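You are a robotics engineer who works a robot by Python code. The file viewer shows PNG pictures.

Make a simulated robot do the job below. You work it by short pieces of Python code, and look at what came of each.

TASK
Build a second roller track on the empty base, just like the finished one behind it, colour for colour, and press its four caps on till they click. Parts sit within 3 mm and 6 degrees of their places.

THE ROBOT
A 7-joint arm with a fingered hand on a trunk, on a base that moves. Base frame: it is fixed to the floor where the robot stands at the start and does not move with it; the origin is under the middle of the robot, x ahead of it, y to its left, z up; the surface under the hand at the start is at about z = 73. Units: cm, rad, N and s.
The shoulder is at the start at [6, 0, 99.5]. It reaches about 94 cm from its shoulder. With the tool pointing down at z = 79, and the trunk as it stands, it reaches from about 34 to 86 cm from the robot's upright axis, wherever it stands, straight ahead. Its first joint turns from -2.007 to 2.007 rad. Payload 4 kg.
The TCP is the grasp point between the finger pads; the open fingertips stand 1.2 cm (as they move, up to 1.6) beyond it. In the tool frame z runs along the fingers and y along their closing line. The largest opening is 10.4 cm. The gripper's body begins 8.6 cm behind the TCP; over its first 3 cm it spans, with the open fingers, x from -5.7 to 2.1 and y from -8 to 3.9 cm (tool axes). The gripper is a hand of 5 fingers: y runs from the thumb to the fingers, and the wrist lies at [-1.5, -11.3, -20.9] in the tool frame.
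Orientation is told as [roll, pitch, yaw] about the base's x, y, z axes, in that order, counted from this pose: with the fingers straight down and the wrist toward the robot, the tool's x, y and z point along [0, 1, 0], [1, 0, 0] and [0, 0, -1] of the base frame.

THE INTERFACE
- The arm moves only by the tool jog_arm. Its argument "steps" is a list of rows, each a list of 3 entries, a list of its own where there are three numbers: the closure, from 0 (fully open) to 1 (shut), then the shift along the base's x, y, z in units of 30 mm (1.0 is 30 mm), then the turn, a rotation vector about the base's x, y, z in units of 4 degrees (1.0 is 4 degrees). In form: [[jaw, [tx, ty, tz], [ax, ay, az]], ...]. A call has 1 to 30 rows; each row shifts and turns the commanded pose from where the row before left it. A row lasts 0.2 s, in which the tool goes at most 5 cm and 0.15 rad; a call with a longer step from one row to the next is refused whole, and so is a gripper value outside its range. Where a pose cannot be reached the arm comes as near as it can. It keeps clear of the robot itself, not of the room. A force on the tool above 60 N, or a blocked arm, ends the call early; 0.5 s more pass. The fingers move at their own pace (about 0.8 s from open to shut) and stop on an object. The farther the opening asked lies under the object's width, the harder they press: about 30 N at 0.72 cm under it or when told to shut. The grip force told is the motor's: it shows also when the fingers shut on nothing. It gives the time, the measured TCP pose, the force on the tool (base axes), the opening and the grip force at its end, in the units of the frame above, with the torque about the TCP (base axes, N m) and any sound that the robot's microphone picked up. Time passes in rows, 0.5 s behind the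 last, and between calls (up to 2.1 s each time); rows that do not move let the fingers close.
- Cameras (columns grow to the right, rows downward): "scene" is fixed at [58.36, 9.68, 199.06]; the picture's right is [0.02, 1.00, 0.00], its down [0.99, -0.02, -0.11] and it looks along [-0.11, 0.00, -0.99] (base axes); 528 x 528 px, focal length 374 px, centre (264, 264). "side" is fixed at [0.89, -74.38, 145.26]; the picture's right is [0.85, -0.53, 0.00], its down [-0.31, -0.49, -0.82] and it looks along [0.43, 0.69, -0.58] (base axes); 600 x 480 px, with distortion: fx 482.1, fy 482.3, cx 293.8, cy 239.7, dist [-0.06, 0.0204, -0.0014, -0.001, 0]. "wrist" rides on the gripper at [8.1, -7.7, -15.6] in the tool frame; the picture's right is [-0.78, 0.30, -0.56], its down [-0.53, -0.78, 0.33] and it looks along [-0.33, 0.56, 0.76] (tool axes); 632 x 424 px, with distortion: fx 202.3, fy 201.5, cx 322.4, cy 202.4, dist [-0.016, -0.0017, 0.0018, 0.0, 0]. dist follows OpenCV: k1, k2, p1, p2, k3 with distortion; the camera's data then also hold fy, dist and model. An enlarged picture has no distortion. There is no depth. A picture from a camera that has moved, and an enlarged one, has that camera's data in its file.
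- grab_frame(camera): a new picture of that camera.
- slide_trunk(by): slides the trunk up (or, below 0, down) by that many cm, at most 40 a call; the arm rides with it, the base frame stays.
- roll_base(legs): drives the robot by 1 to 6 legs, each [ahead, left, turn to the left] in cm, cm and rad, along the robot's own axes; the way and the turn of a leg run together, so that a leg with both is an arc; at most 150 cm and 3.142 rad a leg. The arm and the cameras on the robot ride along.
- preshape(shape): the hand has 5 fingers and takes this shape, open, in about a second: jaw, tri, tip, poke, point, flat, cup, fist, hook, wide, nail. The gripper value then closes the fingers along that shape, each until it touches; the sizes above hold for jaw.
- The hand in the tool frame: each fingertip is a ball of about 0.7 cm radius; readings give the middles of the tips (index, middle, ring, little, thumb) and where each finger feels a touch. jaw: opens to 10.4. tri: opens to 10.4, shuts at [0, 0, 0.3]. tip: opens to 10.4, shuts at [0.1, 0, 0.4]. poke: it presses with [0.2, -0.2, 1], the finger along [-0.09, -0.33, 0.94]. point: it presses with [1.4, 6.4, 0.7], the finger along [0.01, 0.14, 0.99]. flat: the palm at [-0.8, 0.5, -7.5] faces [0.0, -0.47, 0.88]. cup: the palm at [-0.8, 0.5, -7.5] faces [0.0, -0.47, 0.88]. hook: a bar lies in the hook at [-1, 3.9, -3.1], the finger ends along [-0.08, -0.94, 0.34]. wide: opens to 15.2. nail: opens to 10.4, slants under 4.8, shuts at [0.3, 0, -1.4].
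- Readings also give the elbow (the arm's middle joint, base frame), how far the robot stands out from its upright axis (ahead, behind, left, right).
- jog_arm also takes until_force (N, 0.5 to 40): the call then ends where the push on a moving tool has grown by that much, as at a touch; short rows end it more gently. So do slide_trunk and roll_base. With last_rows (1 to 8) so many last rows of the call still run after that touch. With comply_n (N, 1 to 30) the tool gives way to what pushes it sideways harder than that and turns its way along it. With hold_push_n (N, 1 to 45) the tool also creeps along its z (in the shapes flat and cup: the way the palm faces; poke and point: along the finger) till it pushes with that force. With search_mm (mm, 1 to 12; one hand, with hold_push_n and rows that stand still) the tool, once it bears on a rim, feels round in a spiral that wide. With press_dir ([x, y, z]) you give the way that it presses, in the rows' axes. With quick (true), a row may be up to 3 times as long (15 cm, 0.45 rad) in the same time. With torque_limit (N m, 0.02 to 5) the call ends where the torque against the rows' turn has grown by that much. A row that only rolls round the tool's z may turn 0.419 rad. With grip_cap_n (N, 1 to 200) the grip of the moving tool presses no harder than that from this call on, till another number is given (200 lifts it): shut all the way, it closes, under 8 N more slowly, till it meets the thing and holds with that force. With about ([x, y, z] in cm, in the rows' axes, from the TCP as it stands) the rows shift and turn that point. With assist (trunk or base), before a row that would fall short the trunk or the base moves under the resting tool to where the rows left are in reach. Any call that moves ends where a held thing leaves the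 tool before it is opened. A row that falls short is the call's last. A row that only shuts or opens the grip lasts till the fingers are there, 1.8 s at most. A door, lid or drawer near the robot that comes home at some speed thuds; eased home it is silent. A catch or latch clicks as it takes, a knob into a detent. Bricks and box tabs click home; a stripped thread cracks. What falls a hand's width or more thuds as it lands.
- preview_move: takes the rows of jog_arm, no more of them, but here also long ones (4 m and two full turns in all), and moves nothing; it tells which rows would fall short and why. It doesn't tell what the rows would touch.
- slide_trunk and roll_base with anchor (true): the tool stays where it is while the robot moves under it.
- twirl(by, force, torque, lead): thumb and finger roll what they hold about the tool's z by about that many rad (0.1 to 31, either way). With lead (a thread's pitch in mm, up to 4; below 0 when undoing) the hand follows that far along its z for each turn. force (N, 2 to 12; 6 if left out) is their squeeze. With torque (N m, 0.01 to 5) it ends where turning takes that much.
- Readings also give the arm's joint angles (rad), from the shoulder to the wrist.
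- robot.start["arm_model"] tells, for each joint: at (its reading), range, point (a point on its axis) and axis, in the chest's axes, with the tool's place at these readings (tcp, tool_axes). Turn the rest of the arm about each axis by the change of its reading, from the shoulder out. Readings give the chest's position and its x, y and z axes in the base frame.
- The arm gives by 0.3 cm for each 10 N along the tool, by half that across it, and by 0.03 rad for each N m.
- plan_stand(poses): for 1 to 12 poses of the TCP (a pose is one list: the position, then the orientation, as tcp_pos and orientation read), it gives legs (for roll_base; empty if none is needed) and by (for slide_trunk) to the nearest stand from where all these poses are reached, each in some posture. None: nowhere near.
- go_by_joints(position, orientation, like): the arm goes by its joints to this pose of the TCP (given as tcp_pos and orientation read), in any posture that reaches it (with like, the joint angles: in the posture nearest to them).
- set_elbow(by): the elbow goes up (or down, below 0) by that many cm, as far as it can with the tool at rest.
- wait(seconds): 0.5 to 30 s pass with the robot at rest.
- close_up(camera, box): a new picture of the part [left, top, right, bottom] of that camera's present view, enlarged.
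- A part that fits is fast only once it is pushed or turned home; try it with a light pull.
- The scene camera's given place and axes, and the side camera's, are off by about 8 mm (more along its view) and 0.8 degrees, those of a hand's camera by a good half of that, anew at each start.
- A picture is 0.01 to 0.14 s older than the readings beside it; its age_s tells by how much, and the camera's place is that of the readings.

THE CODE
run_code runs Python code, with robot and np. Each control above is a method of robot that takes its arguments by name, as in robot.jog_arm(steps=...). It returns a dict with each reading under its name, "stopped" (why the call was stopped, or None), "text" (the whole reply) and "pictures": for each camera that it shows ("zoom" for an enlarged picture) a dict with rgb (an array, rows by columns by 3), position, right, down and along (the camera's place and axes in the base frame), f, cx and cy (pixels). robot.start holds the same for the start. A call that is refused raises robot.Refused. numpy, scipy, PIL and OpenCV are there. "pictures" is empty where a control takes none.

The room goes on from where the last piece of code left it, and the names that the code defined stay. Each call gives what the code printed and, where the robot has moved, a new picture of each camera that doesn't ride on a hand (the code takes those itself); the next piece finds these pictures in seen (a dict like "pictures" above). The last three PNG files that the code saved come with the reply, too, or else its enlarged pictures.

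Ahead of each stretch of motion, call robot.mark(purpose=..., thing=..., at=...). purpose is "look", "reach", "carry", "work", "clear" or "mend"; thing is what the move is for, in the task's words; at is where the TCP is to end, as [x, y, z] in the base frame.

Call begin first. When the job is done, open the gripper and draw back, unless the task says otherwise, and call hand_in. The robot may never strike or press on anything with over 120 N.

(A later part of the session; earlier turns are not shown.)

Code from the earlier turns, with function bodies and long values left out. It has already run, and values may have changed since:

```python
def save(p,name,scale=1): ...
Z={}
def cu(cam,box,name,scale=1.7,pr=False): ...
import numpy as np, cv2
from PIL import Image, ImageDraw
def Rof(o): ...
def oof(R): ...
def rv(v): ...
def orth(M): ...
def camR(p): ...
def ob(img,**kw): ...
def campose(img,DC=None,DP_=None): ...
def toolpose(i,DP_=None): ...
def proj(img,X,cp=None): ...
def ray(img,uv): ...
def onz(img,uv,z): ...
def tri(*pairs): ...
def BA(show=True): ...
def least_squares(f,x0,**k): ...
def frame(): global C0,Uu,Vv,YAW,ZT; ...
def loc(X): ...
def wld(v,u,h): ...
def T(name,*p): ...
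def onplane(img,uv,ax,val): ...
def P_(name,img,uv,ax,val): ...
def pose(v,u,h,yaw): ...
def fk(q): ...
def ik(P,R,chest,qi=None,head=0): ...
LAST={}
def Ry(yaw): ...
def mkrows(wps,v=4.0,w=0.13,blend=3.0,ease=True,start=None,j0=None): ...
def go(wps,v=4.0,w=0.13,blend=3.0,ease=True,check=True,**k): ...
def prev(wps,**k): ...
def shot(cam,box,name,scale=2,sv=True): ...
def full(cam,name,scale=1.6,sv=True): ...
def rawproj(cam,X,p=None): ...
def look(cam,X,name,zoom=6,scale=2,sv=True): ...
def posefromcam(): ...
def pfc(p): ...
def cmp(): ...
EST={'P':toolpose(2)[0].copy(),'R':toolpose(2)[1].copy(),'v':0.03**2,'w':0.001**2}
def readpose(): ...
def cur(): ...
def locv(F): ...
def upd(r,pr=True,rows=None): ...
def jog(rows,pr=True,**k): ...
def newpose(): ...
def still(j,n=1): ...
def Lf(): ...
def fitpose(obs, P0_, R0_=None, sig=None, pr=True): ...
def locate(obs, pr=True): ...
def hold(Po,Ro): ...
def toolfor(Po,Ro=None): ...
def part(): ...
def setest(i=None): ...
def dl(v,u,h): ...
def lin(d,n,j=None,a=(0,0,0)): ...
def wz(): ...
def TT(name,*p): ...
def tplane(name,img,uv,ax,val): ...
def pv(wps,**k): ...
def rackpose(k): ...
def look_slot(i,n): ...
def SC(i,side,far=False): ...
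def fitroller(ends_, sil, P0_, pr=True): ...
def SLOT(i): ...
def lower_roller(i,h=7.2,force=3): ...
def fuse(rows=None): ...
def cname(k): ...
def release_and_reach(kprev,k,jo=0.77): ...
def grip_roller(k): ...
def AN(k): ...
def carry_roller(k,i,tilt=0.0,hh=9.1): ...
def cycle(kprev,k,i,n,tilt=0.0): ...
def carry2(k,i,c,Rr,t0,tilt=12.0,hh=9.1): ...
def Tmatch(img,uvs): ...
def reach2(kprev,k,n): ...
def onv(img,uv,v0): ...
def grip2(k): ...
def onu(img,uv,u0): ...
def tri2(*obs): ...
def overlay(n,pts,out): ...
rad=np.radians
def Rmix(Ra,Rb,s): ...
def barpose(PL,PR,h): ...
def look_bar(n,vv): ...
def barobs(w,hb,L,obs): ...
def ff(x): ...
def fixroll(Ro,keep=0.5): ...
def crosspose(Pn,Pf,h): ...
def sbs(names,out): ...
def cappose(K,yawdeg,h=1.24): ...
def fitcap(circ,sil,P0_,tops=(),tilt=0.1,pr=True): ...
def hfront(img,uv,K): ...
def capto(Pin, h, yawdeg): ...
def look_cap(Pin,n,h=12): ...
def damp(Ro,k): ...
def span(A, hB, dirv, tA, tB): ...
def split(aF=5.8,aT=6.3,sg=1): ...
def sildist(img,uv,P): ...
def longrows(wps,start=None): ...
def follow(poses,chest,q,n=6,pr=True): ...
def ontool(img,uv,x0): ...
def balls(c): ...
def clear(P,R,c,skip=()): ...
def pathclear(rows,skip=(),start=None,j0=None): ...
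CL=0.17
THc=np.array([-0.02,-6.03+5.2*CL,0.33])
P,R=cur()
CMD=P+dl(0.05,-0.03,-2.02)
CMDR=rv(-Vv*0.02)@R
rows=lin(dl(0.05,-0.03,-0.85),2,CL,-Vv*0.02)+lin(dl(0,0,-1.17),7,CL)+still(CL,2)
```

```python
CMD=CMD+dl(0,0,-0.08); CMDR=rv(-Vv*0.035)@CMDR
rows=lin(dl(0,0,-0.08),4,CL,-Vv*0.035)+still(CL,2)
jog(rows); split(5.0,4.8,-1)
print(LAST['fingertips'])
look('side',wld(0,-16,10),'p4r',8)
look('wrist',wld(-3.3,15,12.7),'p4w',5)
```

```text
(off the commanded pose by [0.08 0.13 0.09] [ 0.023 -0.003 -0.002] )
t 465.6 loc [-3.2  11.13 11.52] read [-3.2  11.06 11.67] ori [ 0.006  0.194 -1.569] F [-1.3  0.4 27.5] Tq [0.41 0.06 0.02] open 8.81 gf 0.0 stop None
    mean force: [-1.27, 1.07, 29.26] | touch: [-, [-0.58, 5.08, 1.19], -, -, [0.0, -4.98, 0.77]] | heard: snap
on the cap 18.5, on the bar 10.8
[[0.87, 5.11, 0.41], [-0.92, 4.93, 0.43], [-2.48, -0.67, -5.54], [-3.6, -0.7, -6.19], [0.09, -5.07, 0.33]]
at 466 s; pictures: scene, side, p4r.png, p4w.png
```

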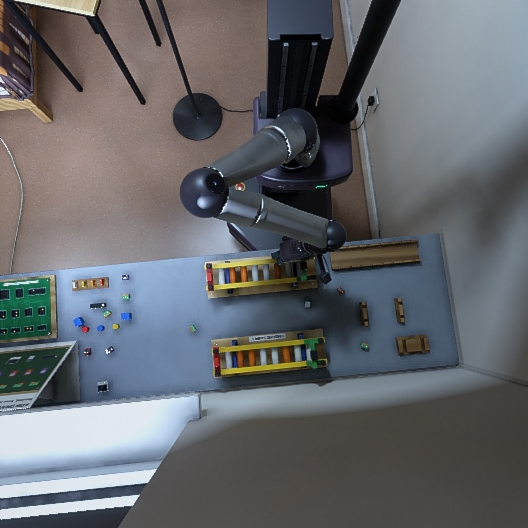

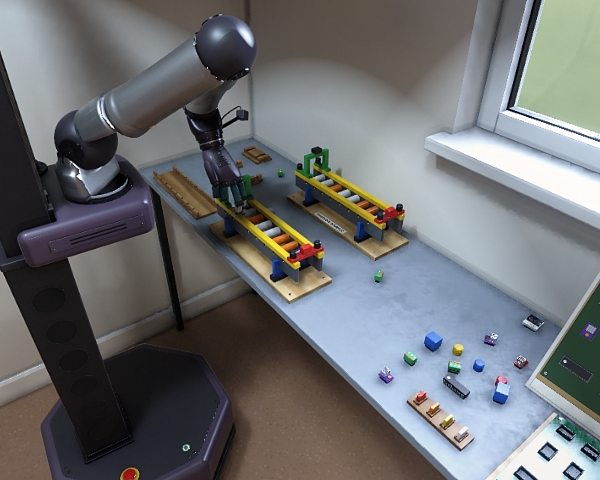

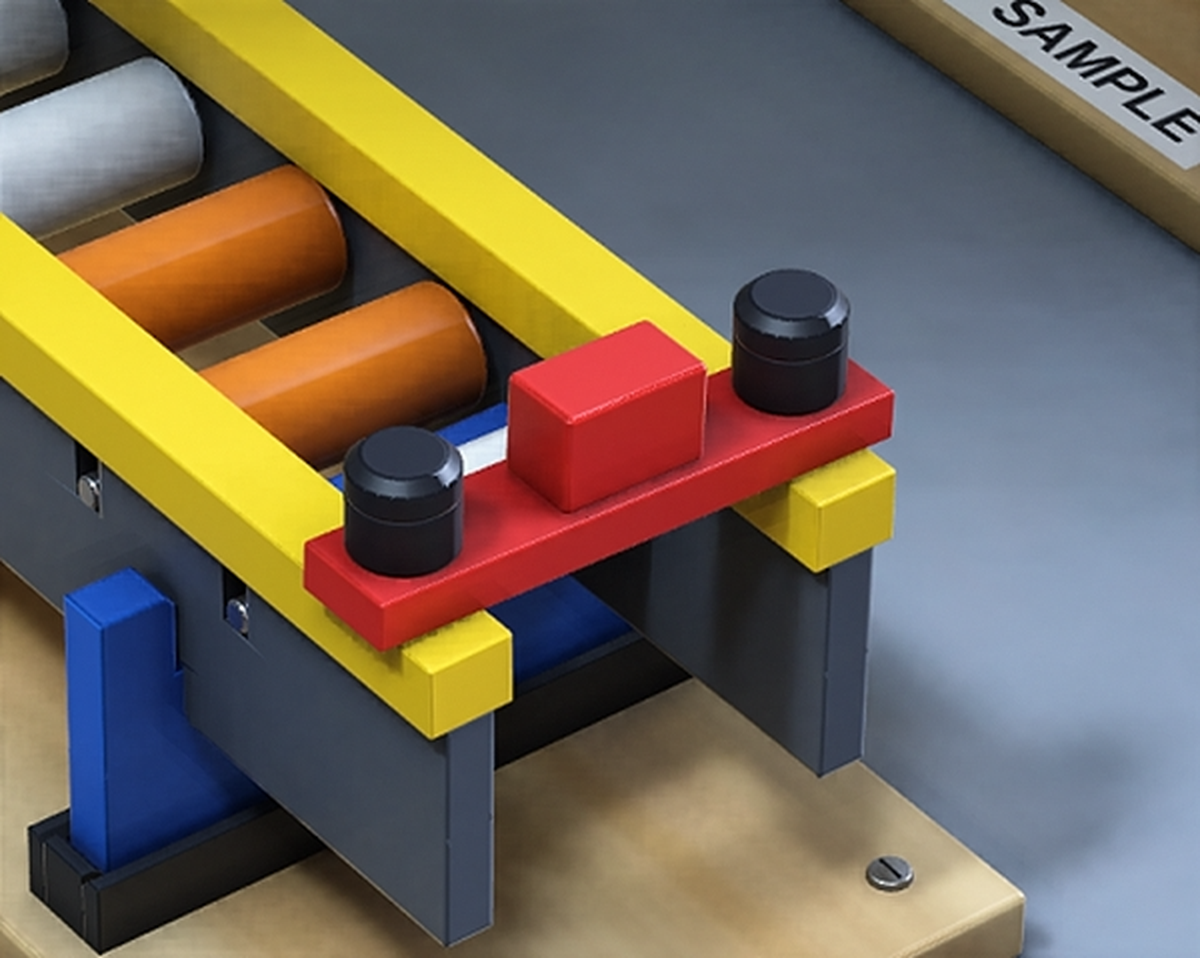

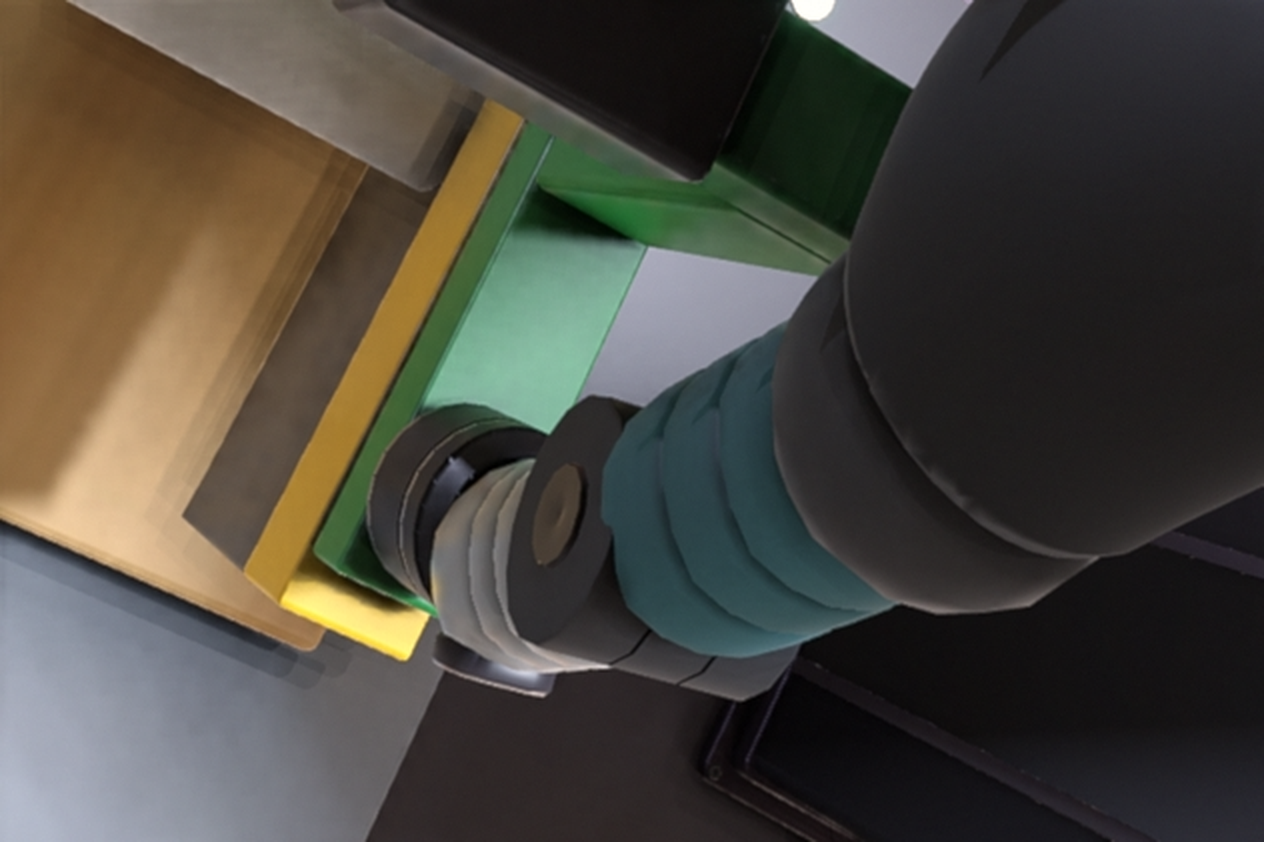

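```python
EST['P']=CMD.copy(); EST['R']=CMDR.copy()
P,R=cur(); print(loc(P).round(2),oof(R).round(3))
RF=Rof([0,0.197,YAW-np.pi/2]); PF=wld(3.30,16.08,12.49)-RF@THc; print(loc(PF).round(2))
r0=lin(dl(0,0,0.9),3,CL,Vv*0.016); st=(P+dl(0,0,0.9),rv(Vv*0.016)@R)
wps=[(st[0]+dl(0,0.1,3.4),RF,CL),(PF+dl(0,0.1,3.4),RF,CL),(PF+dl(0,0,1.1),RF,CL)]
rows=r0+mkrows(wps,start=st,v=2.2,blend=1.8)
pc=pathclear(rows,('capn',)); print([(float(x[0]),x[1],x[2]) for x in pc])
t=robot.preview_move(steps=rows)['text']; print(len(rows),t[:100])
if t.startswith('every row') and min(pc[3:])[0]>0.45:
    robot.mark(purpose='reach',thing='cap on the far left pin',at=PF.tolist())
    jog(rows); print(LAST['fingertips'])
    look('side',wld(0,-16,10),'p5r',8)
    look('scene',wld(3.3,11,14),'p5c',8); look('wrist',wld(3.3,11.5,12),'p5w',2.6)
```

```text
[-3.25 11.08 10.57] [ 0.001  0.182 -1.496]
[ 3.32 10.97 11.81]
[(0.48, 't', 'beam'), (0.61, 't', 'beam'), (0.7, 't', 'beam'), (0.95, 't', 'beam'), (1.49, 't', 'beam'), (1.46, 't', 'box'), (1.3, 't', 'box'), (1.37, 't', 'box'), (1.68, 'r', 'box'), (1.21, 'r', 'box'), (1.05, 'r', 'box')]
11 every row is in reach
fingertips at the last pose, as now bent (base frame): [[50.0, 16.5, 84.5], [4
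t 469.2 loc [ 3.39 11.02 12.81] read [ 3.38 10.98 12.84] ori [ 0.     0.196 -1.569] F [-0.8  0.3  1.5] Tq [-0.04  0.02  0.  ] open 8.82 gf 0.0 stop None
[[0.87, 5.11, 0.41], [-0.84, 5.1, 0.35], [-2.48, -0.67, -5.54], [-3.6, -0.7, -6.19], [0.09, -5.07, 0.33]]
at 469 s; pictures: scene, side, p5r.png, p5c.png, p5w.png
```

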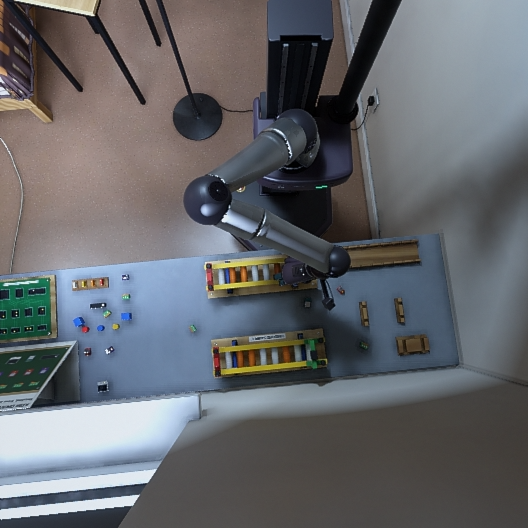

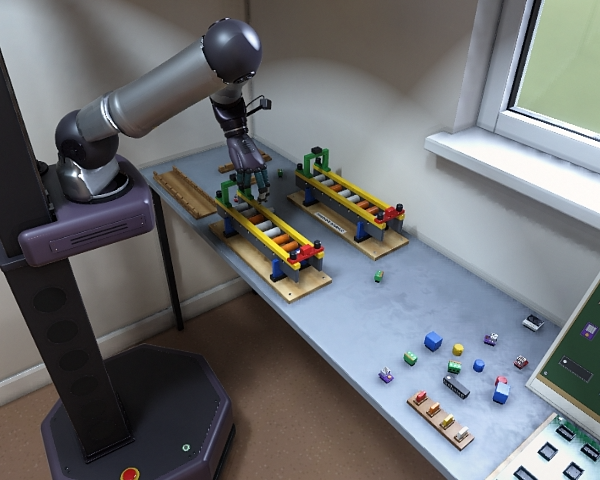

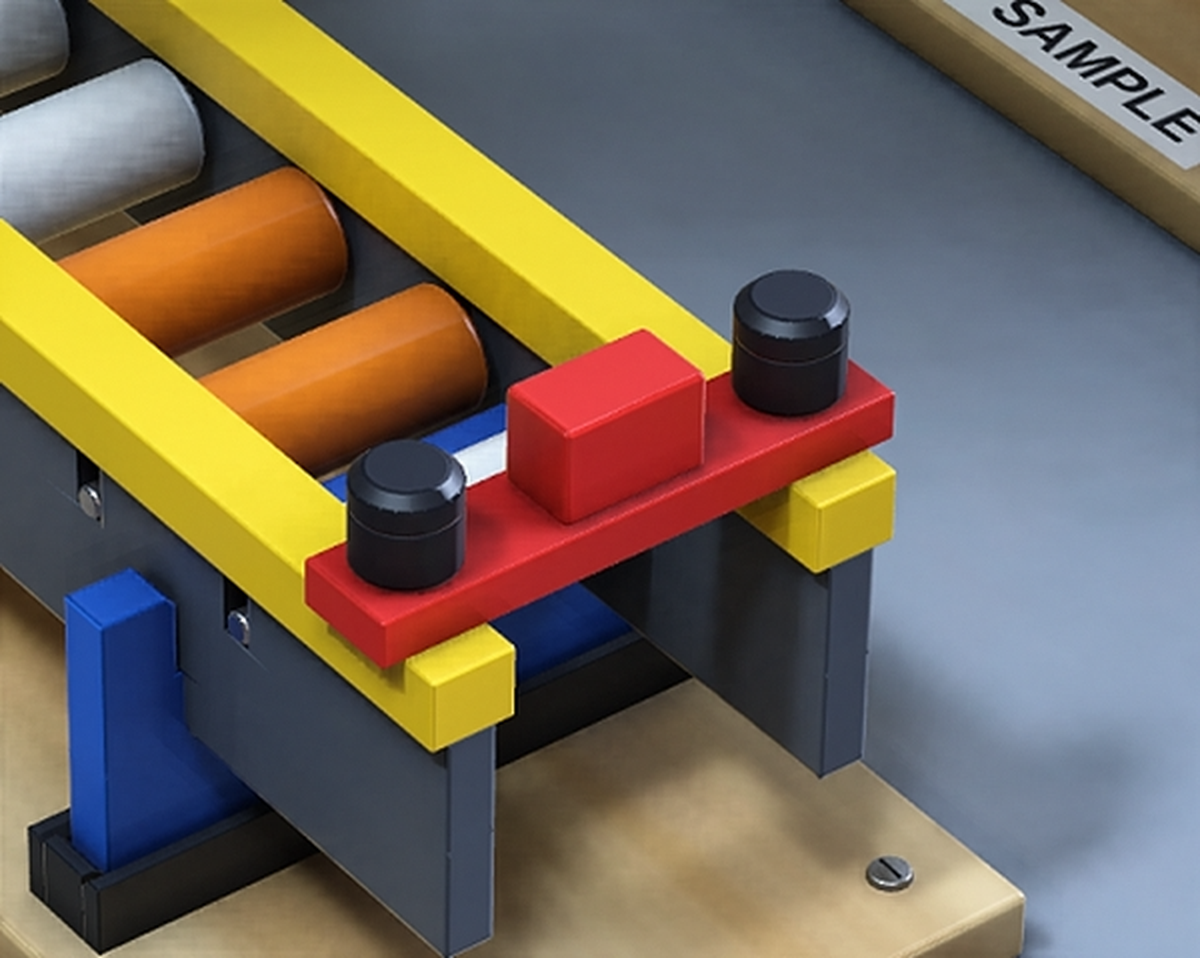

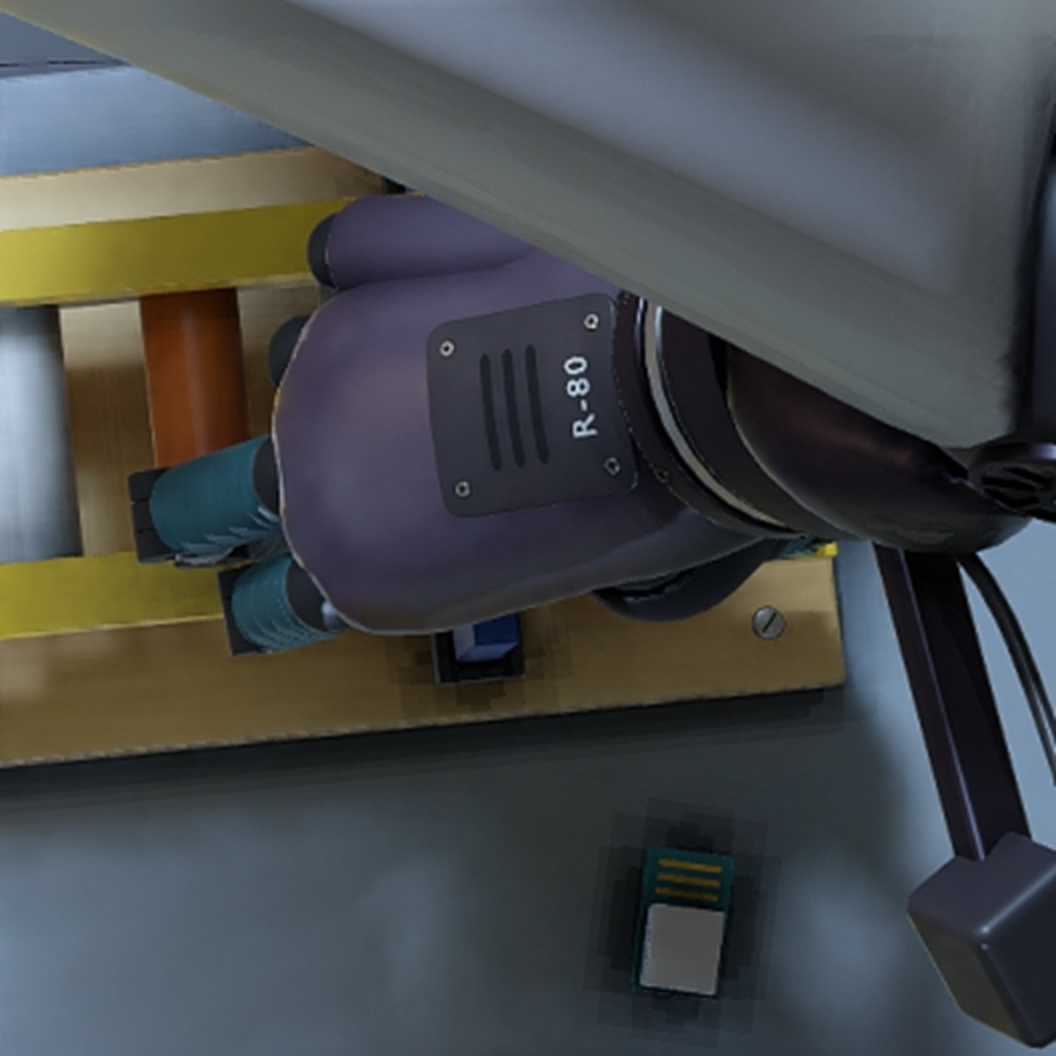

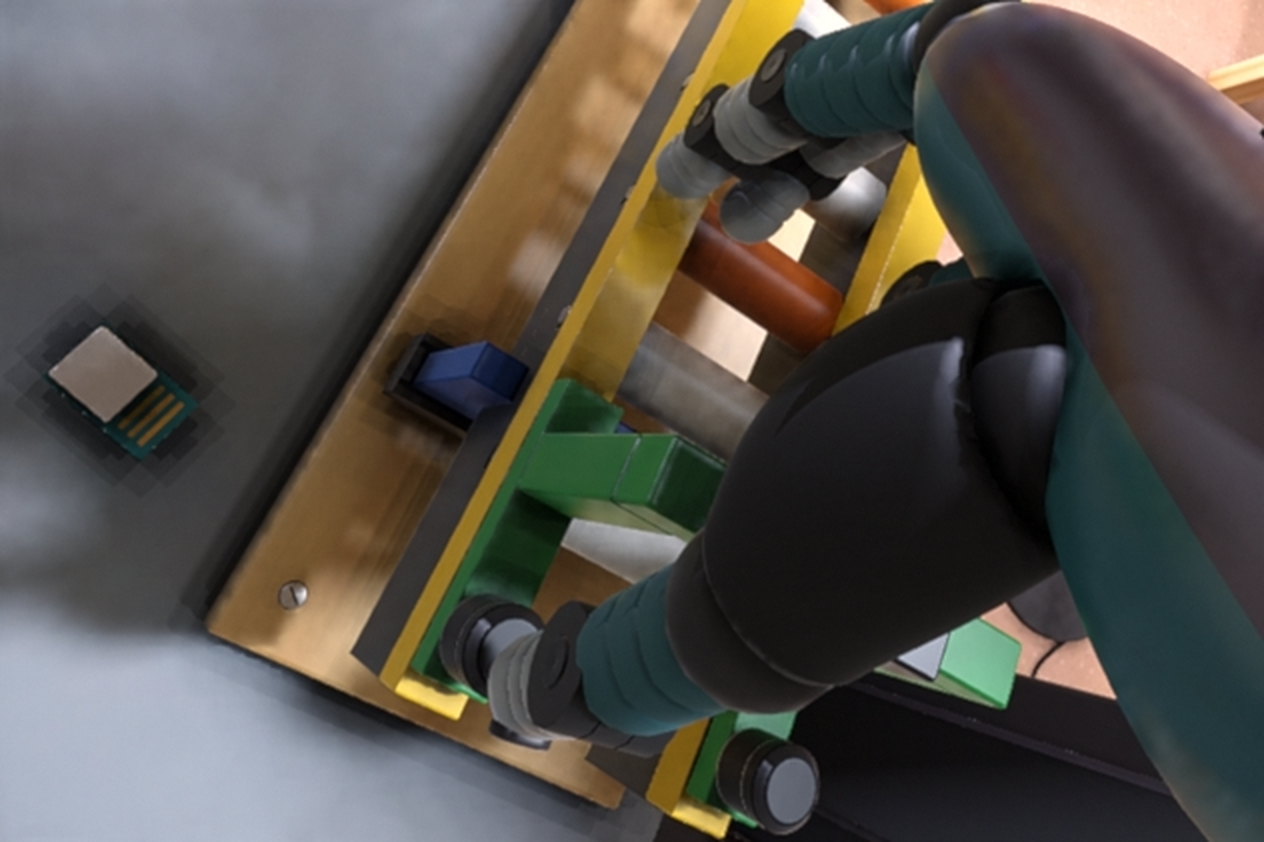

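```python
locate(Tmatch('p5c',[(447,348),(591,321),(462,489),(612,466)])+[('p5w','b_fl',(292,594)),('p5w',wld(3.95,12.09,15.4),(677,436)),('p5w',wld(3.95,13.24,15.4),(646,503))])
P,R=cur()
for n,t in zip('imrlt',LAST['fingertips']): print(n,loc(P+R@np.array(t)).round(2))
look('wrist',wld(3.3,16,12.7),'p6w',8)
print('bar',[loc(onz('p5w',uv,ZT+9.25)).round(2) for uv in [(646,205),(560,370),(700,205),(615,390)]])
```

```text
hand [ 3.38 11.01 12.74] moved [-0.   -0.01 -0.07] [0.0009 0.0003 0.0002] res [ 0.  1.  1.  0.  1. -0.  1. -1.  1.  1. -0. -1. -1.  2.]
i [ 4.27  6.09 11.34]
m [ 2.56  6.08 11.4 ]
r [ 0.91 10.58 18.3 ]
l [-0.21 10.48 18.95]
t [ 3.46 16.05 13.41]
bar [array([3.96, 6.4 , 9.25]), array([ 3.99, 10.64,  9.25]), array([2.78, 5.61, 9.25]), array([ 2.67, 10.39,  9.25])]
at 469 s; pictures: p6w.png
```

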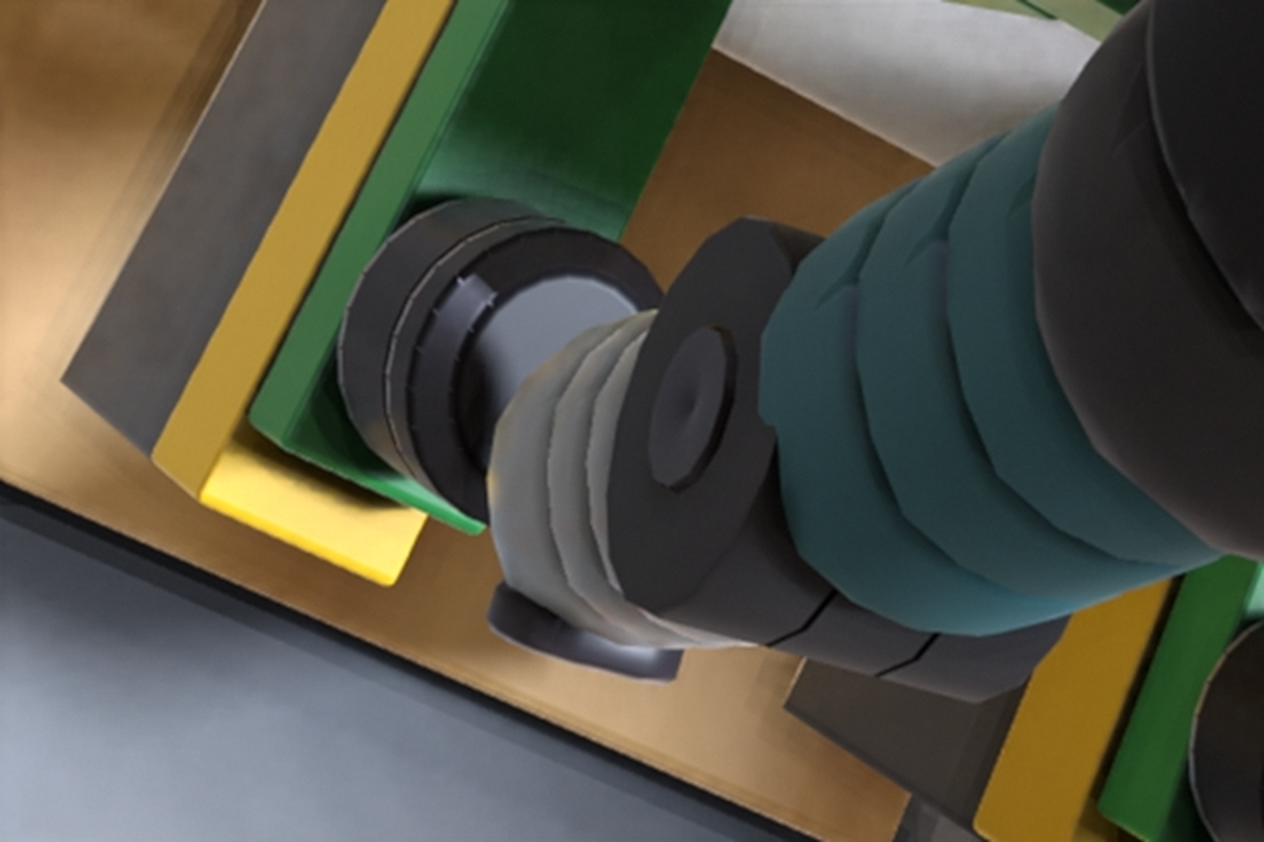

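```python
print('cap',loc(onz('p6w',(558,382),ZT+11.77)).round(2))
P,R=cur(); CMD=P+dl(-0.08,0.02,-2.08); CMDR=R.copy()
robot.mark(purpose='work',thing='cap on the far left pin',at=(P+dl(-0.08,0.02,-1.2)).tolist())
rows=lin(dl(-0.08,0.02,-0.8),2,CL)+lin(dl(0,0,-1.28),7,CL)+still(CL,2)
jog(rows); split(5.0,4.8,-1)
print(LAST['fingertips'])
look('side',wld(0,-16,10),'p7r',8)
look('wrist',wld(3.3,15,12.7),'p7w',5)
```

```text
cap [ 3.31 15.89 11.77]
    (off the commanded pose by [-0.08 -0.05  0.77] [-0.005 -0.003 -0.   ] )
t 472.0 loc [ 3.22 10.99 11.43] read [ 3.28 10.93 11.48] ori [ 0.002  0.192 -1.568] F [-0.4 -0.5 19.4] Tq [-0.    0.08 -0.02] open 8.69 gf 0.0 stop None
    mean force: [-0.18, 0.69, 17.69] | touch: [-, [-0.51, 5.08, 1.18], -, -, [0.05, -5.27, 0.75]] | heard: snap
on the cap 8.6, on the bar 9.1
[[0.87, 4.89, 0.39], [-0.93, 5.03, 0.35], [-2.48, -0.67, -5.54], [-3.6, -0.7, -6.19], [-0.06, -5.27, 0.38]]
at 472 s; pictures: scene, side, p7r.png, p7w.png
```

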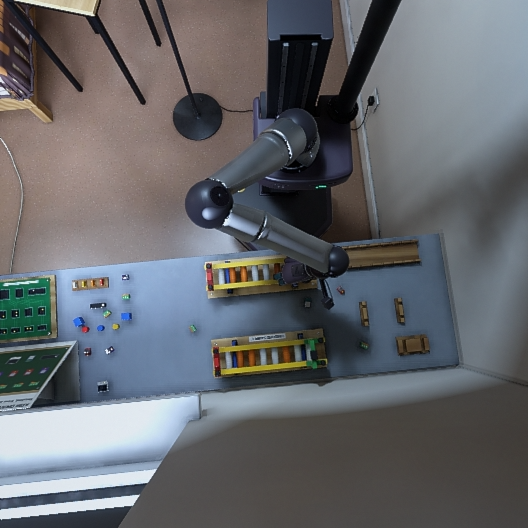

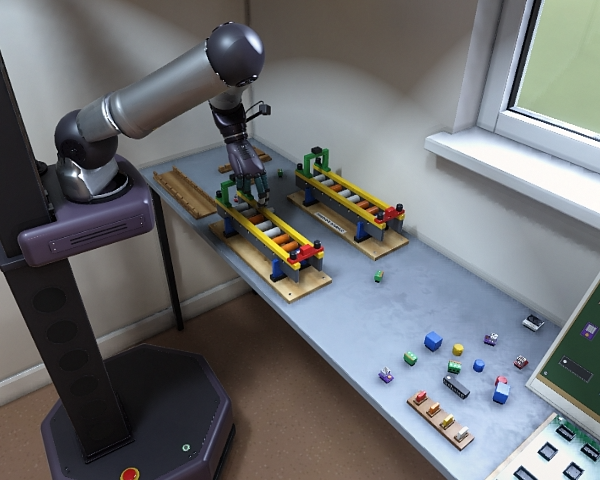

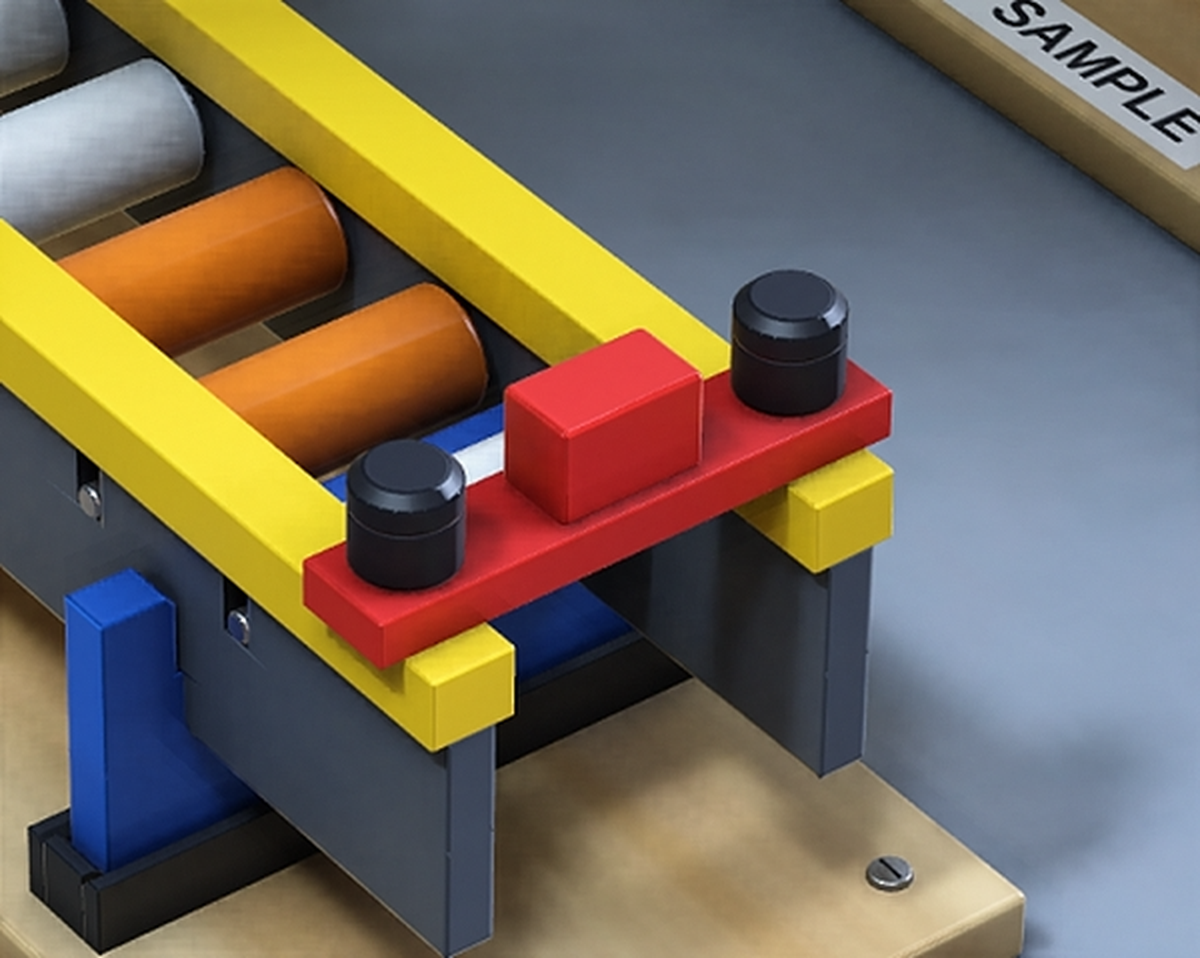

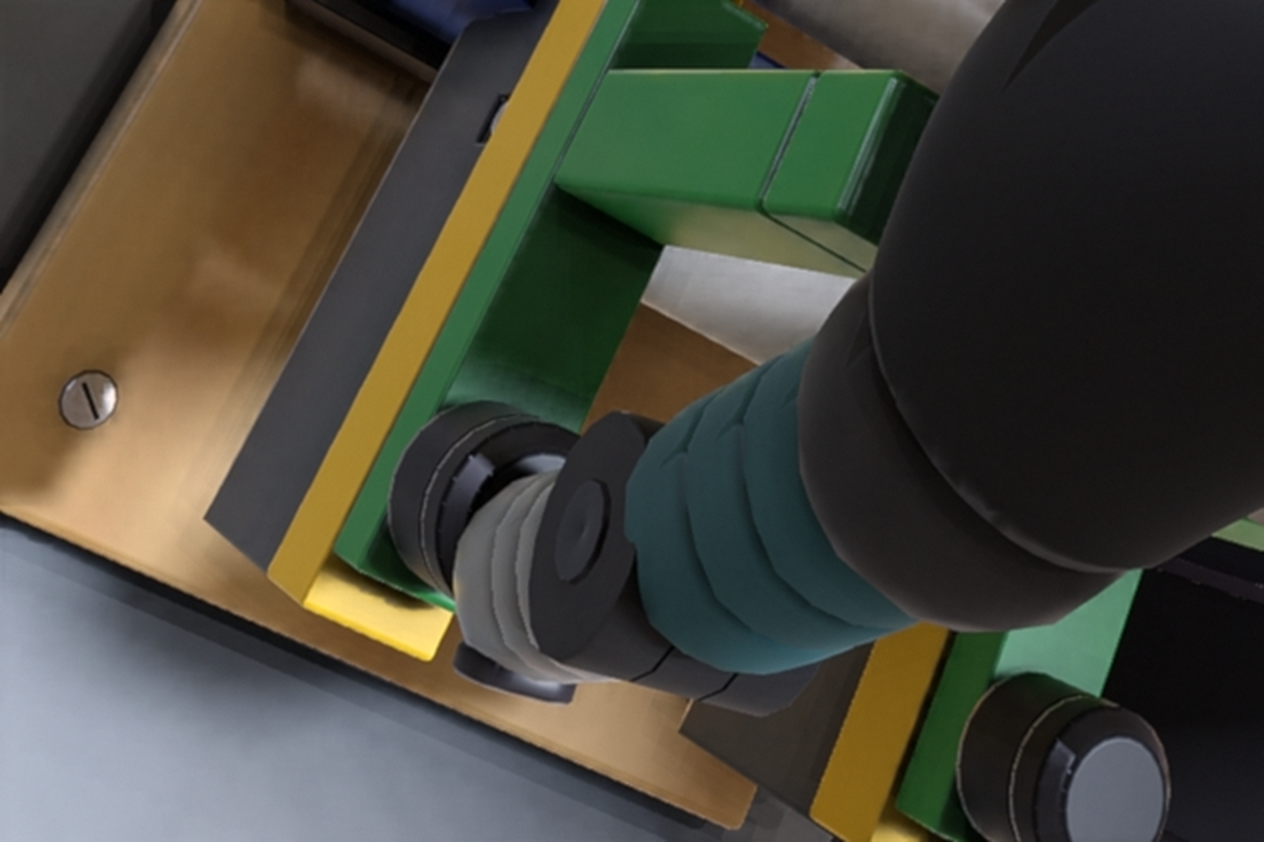

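```python
EST['P']=CMD.copy(); EST['R']=CMDR.copy()
P,R=cur(); Re=Ry(YAW+rad(-90))
r0=lin(dl(0,0,0.8),2,CL); st=(P+dl(0,0,0.8),R)
wps=[(st[0]+dl(0,0,10.5),R,CL),(wld(3.5,24,25),Re,0.0),(wld(4,34,25),Re,0.0)]
rows=r0+mkrows(wps,start=st,v=3.8,blend=[2.5,3])
pc=pathclear(rows,('capf',)); print([(float(x[0]),x[1],x[2]) for x in pc])
t=robot.preview_move(steps=rows)['text']; print(len(rows),t[:200])
if t.startswith('every row') and min(pc[2:])[0]>0.45:
    robot.mark(purpose='clear',thing='roller track',at=wps[-1][0].tolist())
    jog(rows)
    look('scene',wld(12,0,9),'z1c',3.3); look('side',wld(12,0,8),'z1s',2.6); look('side',wld(0,14.5,12),'z1l',8)
```

```text
Traceback (most recent call last):
  File "code207", line 6, in <module>
    pc=pathclear(rows,('capf',)); print([(float(x[0]),x[1],x[2]) for x in pc])
                                                      ~^^^
IndexError: tuple index out of range
at 472 s; pictures: none, as the robot has not moved
```

```python
print([round(float(x[0]),2) for x in pc])
t=robot.preview_move(steps=rows)['text']; print(len(rows),t[:200])
if t.startswith('every row') and min(x[0] for x in pc[2:])>0.45:
    robot.mark(purpose='clear',thing='roller track',at=wps[-1][0].tolist())
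    jog(rows)
    look('scene',wld(12,0,9),'z1c',3.3); look('side',wld(12,0,8),'z1s',2.6); look('side',wld(0,14.5,12),'z1l',8)
```

```text
[0.33, 0.4, 0.83, 1.96, 3.31, 5.41, 4.87, 5.53, 6.86, 8.87, 9.0, 9.0, 9.0, 9.0]
14 every row is in reach
fingertips at the last pose, as now bent (base frame): [[48.9, 39.5, 97.8], [47.1, 39.2, 97.8], [45.1, 44.8, 103.8], [44.0, 44.8, 104.4], [47.2, 49.6, 97.9]]
t 475.7 loc [ 3.85 34.06 25.19] read [ 3.83 33.91 25.28] ori [ 0.001 -0.003 -1.573] F [-0.4  0.1  0.2] Tq [ 0.02 -0.   -0.02] open 10.16 gf 0.1 stop None
at 476 s; pictures: scene, side, z1c.png, z1s.png, z1l.png
```

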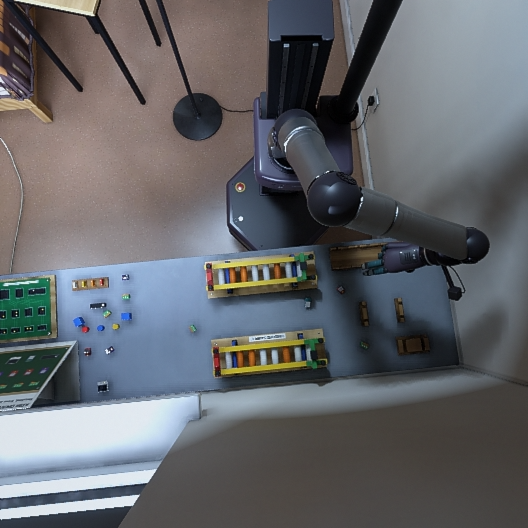

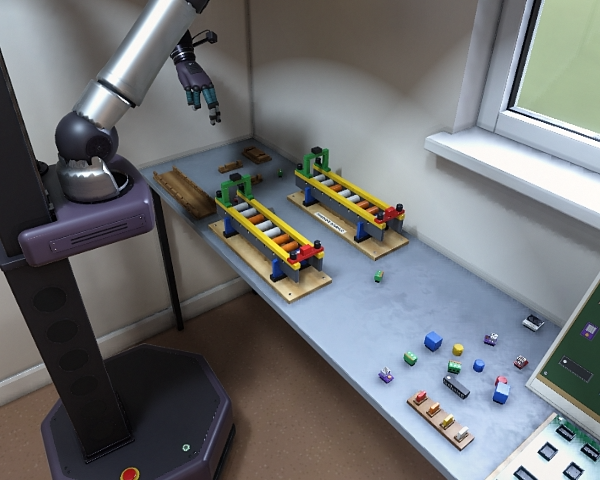

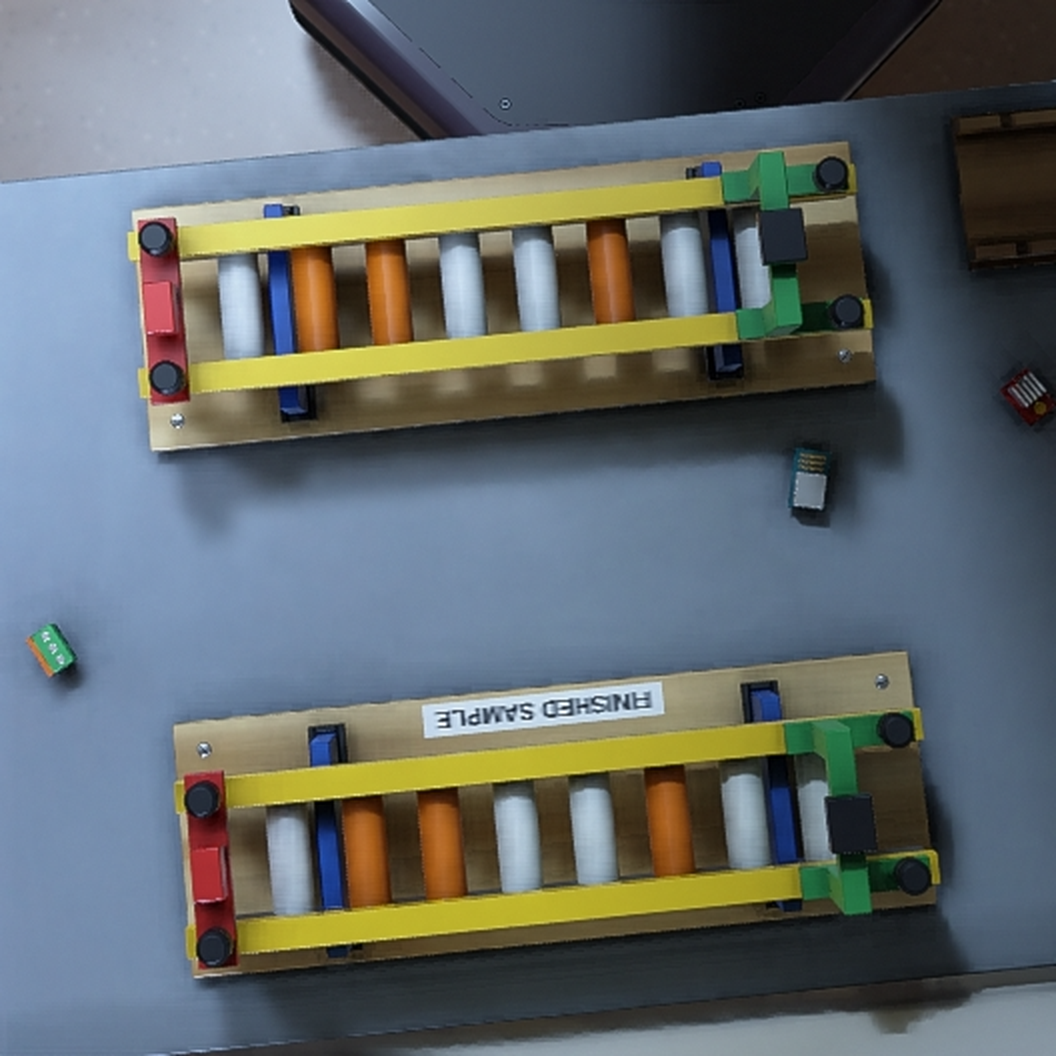

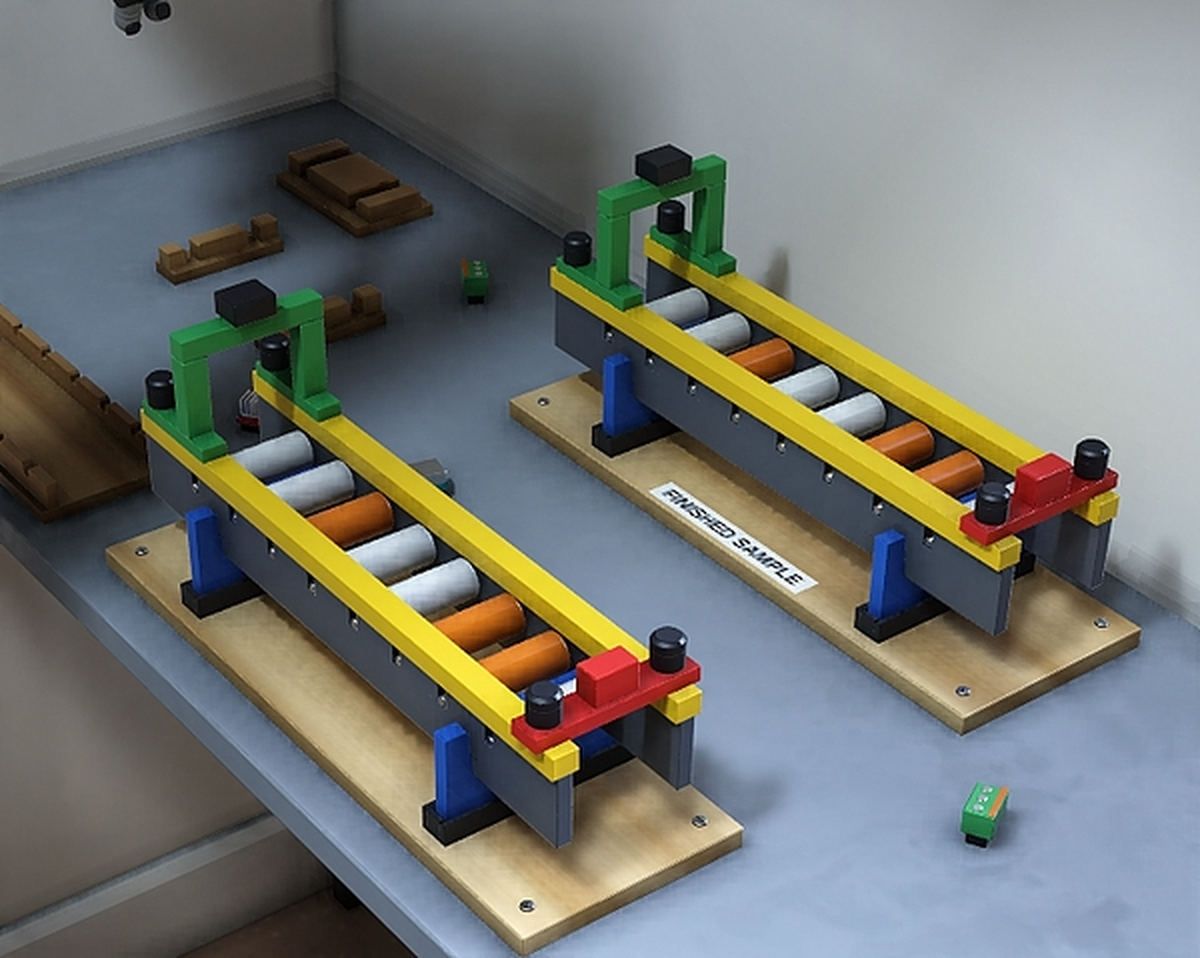

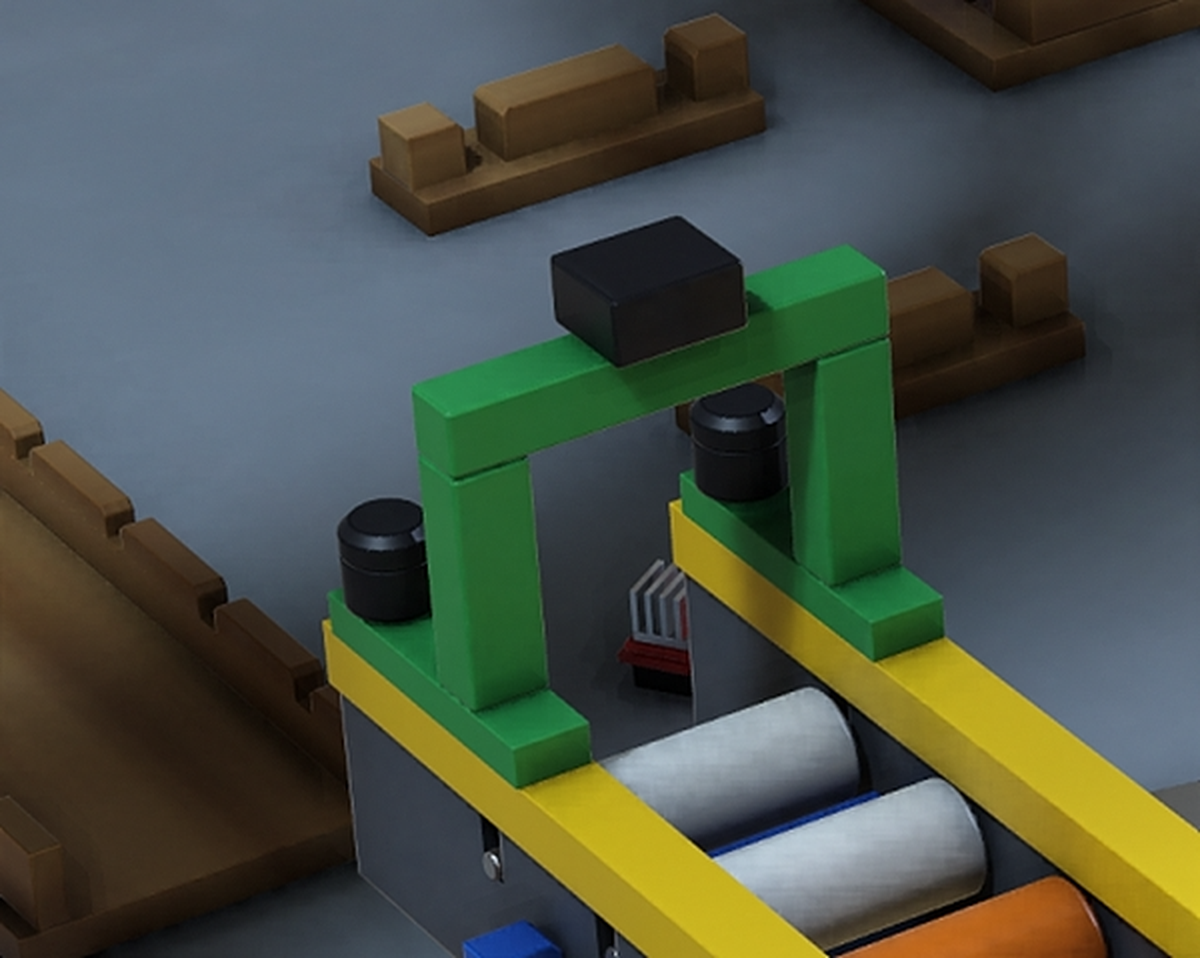

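```python
look('scene',wld(0,-16,11),'z2c',14); look('side',wld(0,-16,10.5),'z2s',10)
look('scene',wld(0,14.8,11),'z3c',14,sv=False)
Image.fromarray(Z['z3c']['rgb']).resize((Z['z3c']['rgb'].shape[1]*2,Z['z3c']['rgb'].shape[0]*2),Image.BICUBIC).save('z3c.png')
```

```text
at 476 s; pictures: z2c.png, z2s.png, z3c.png
```

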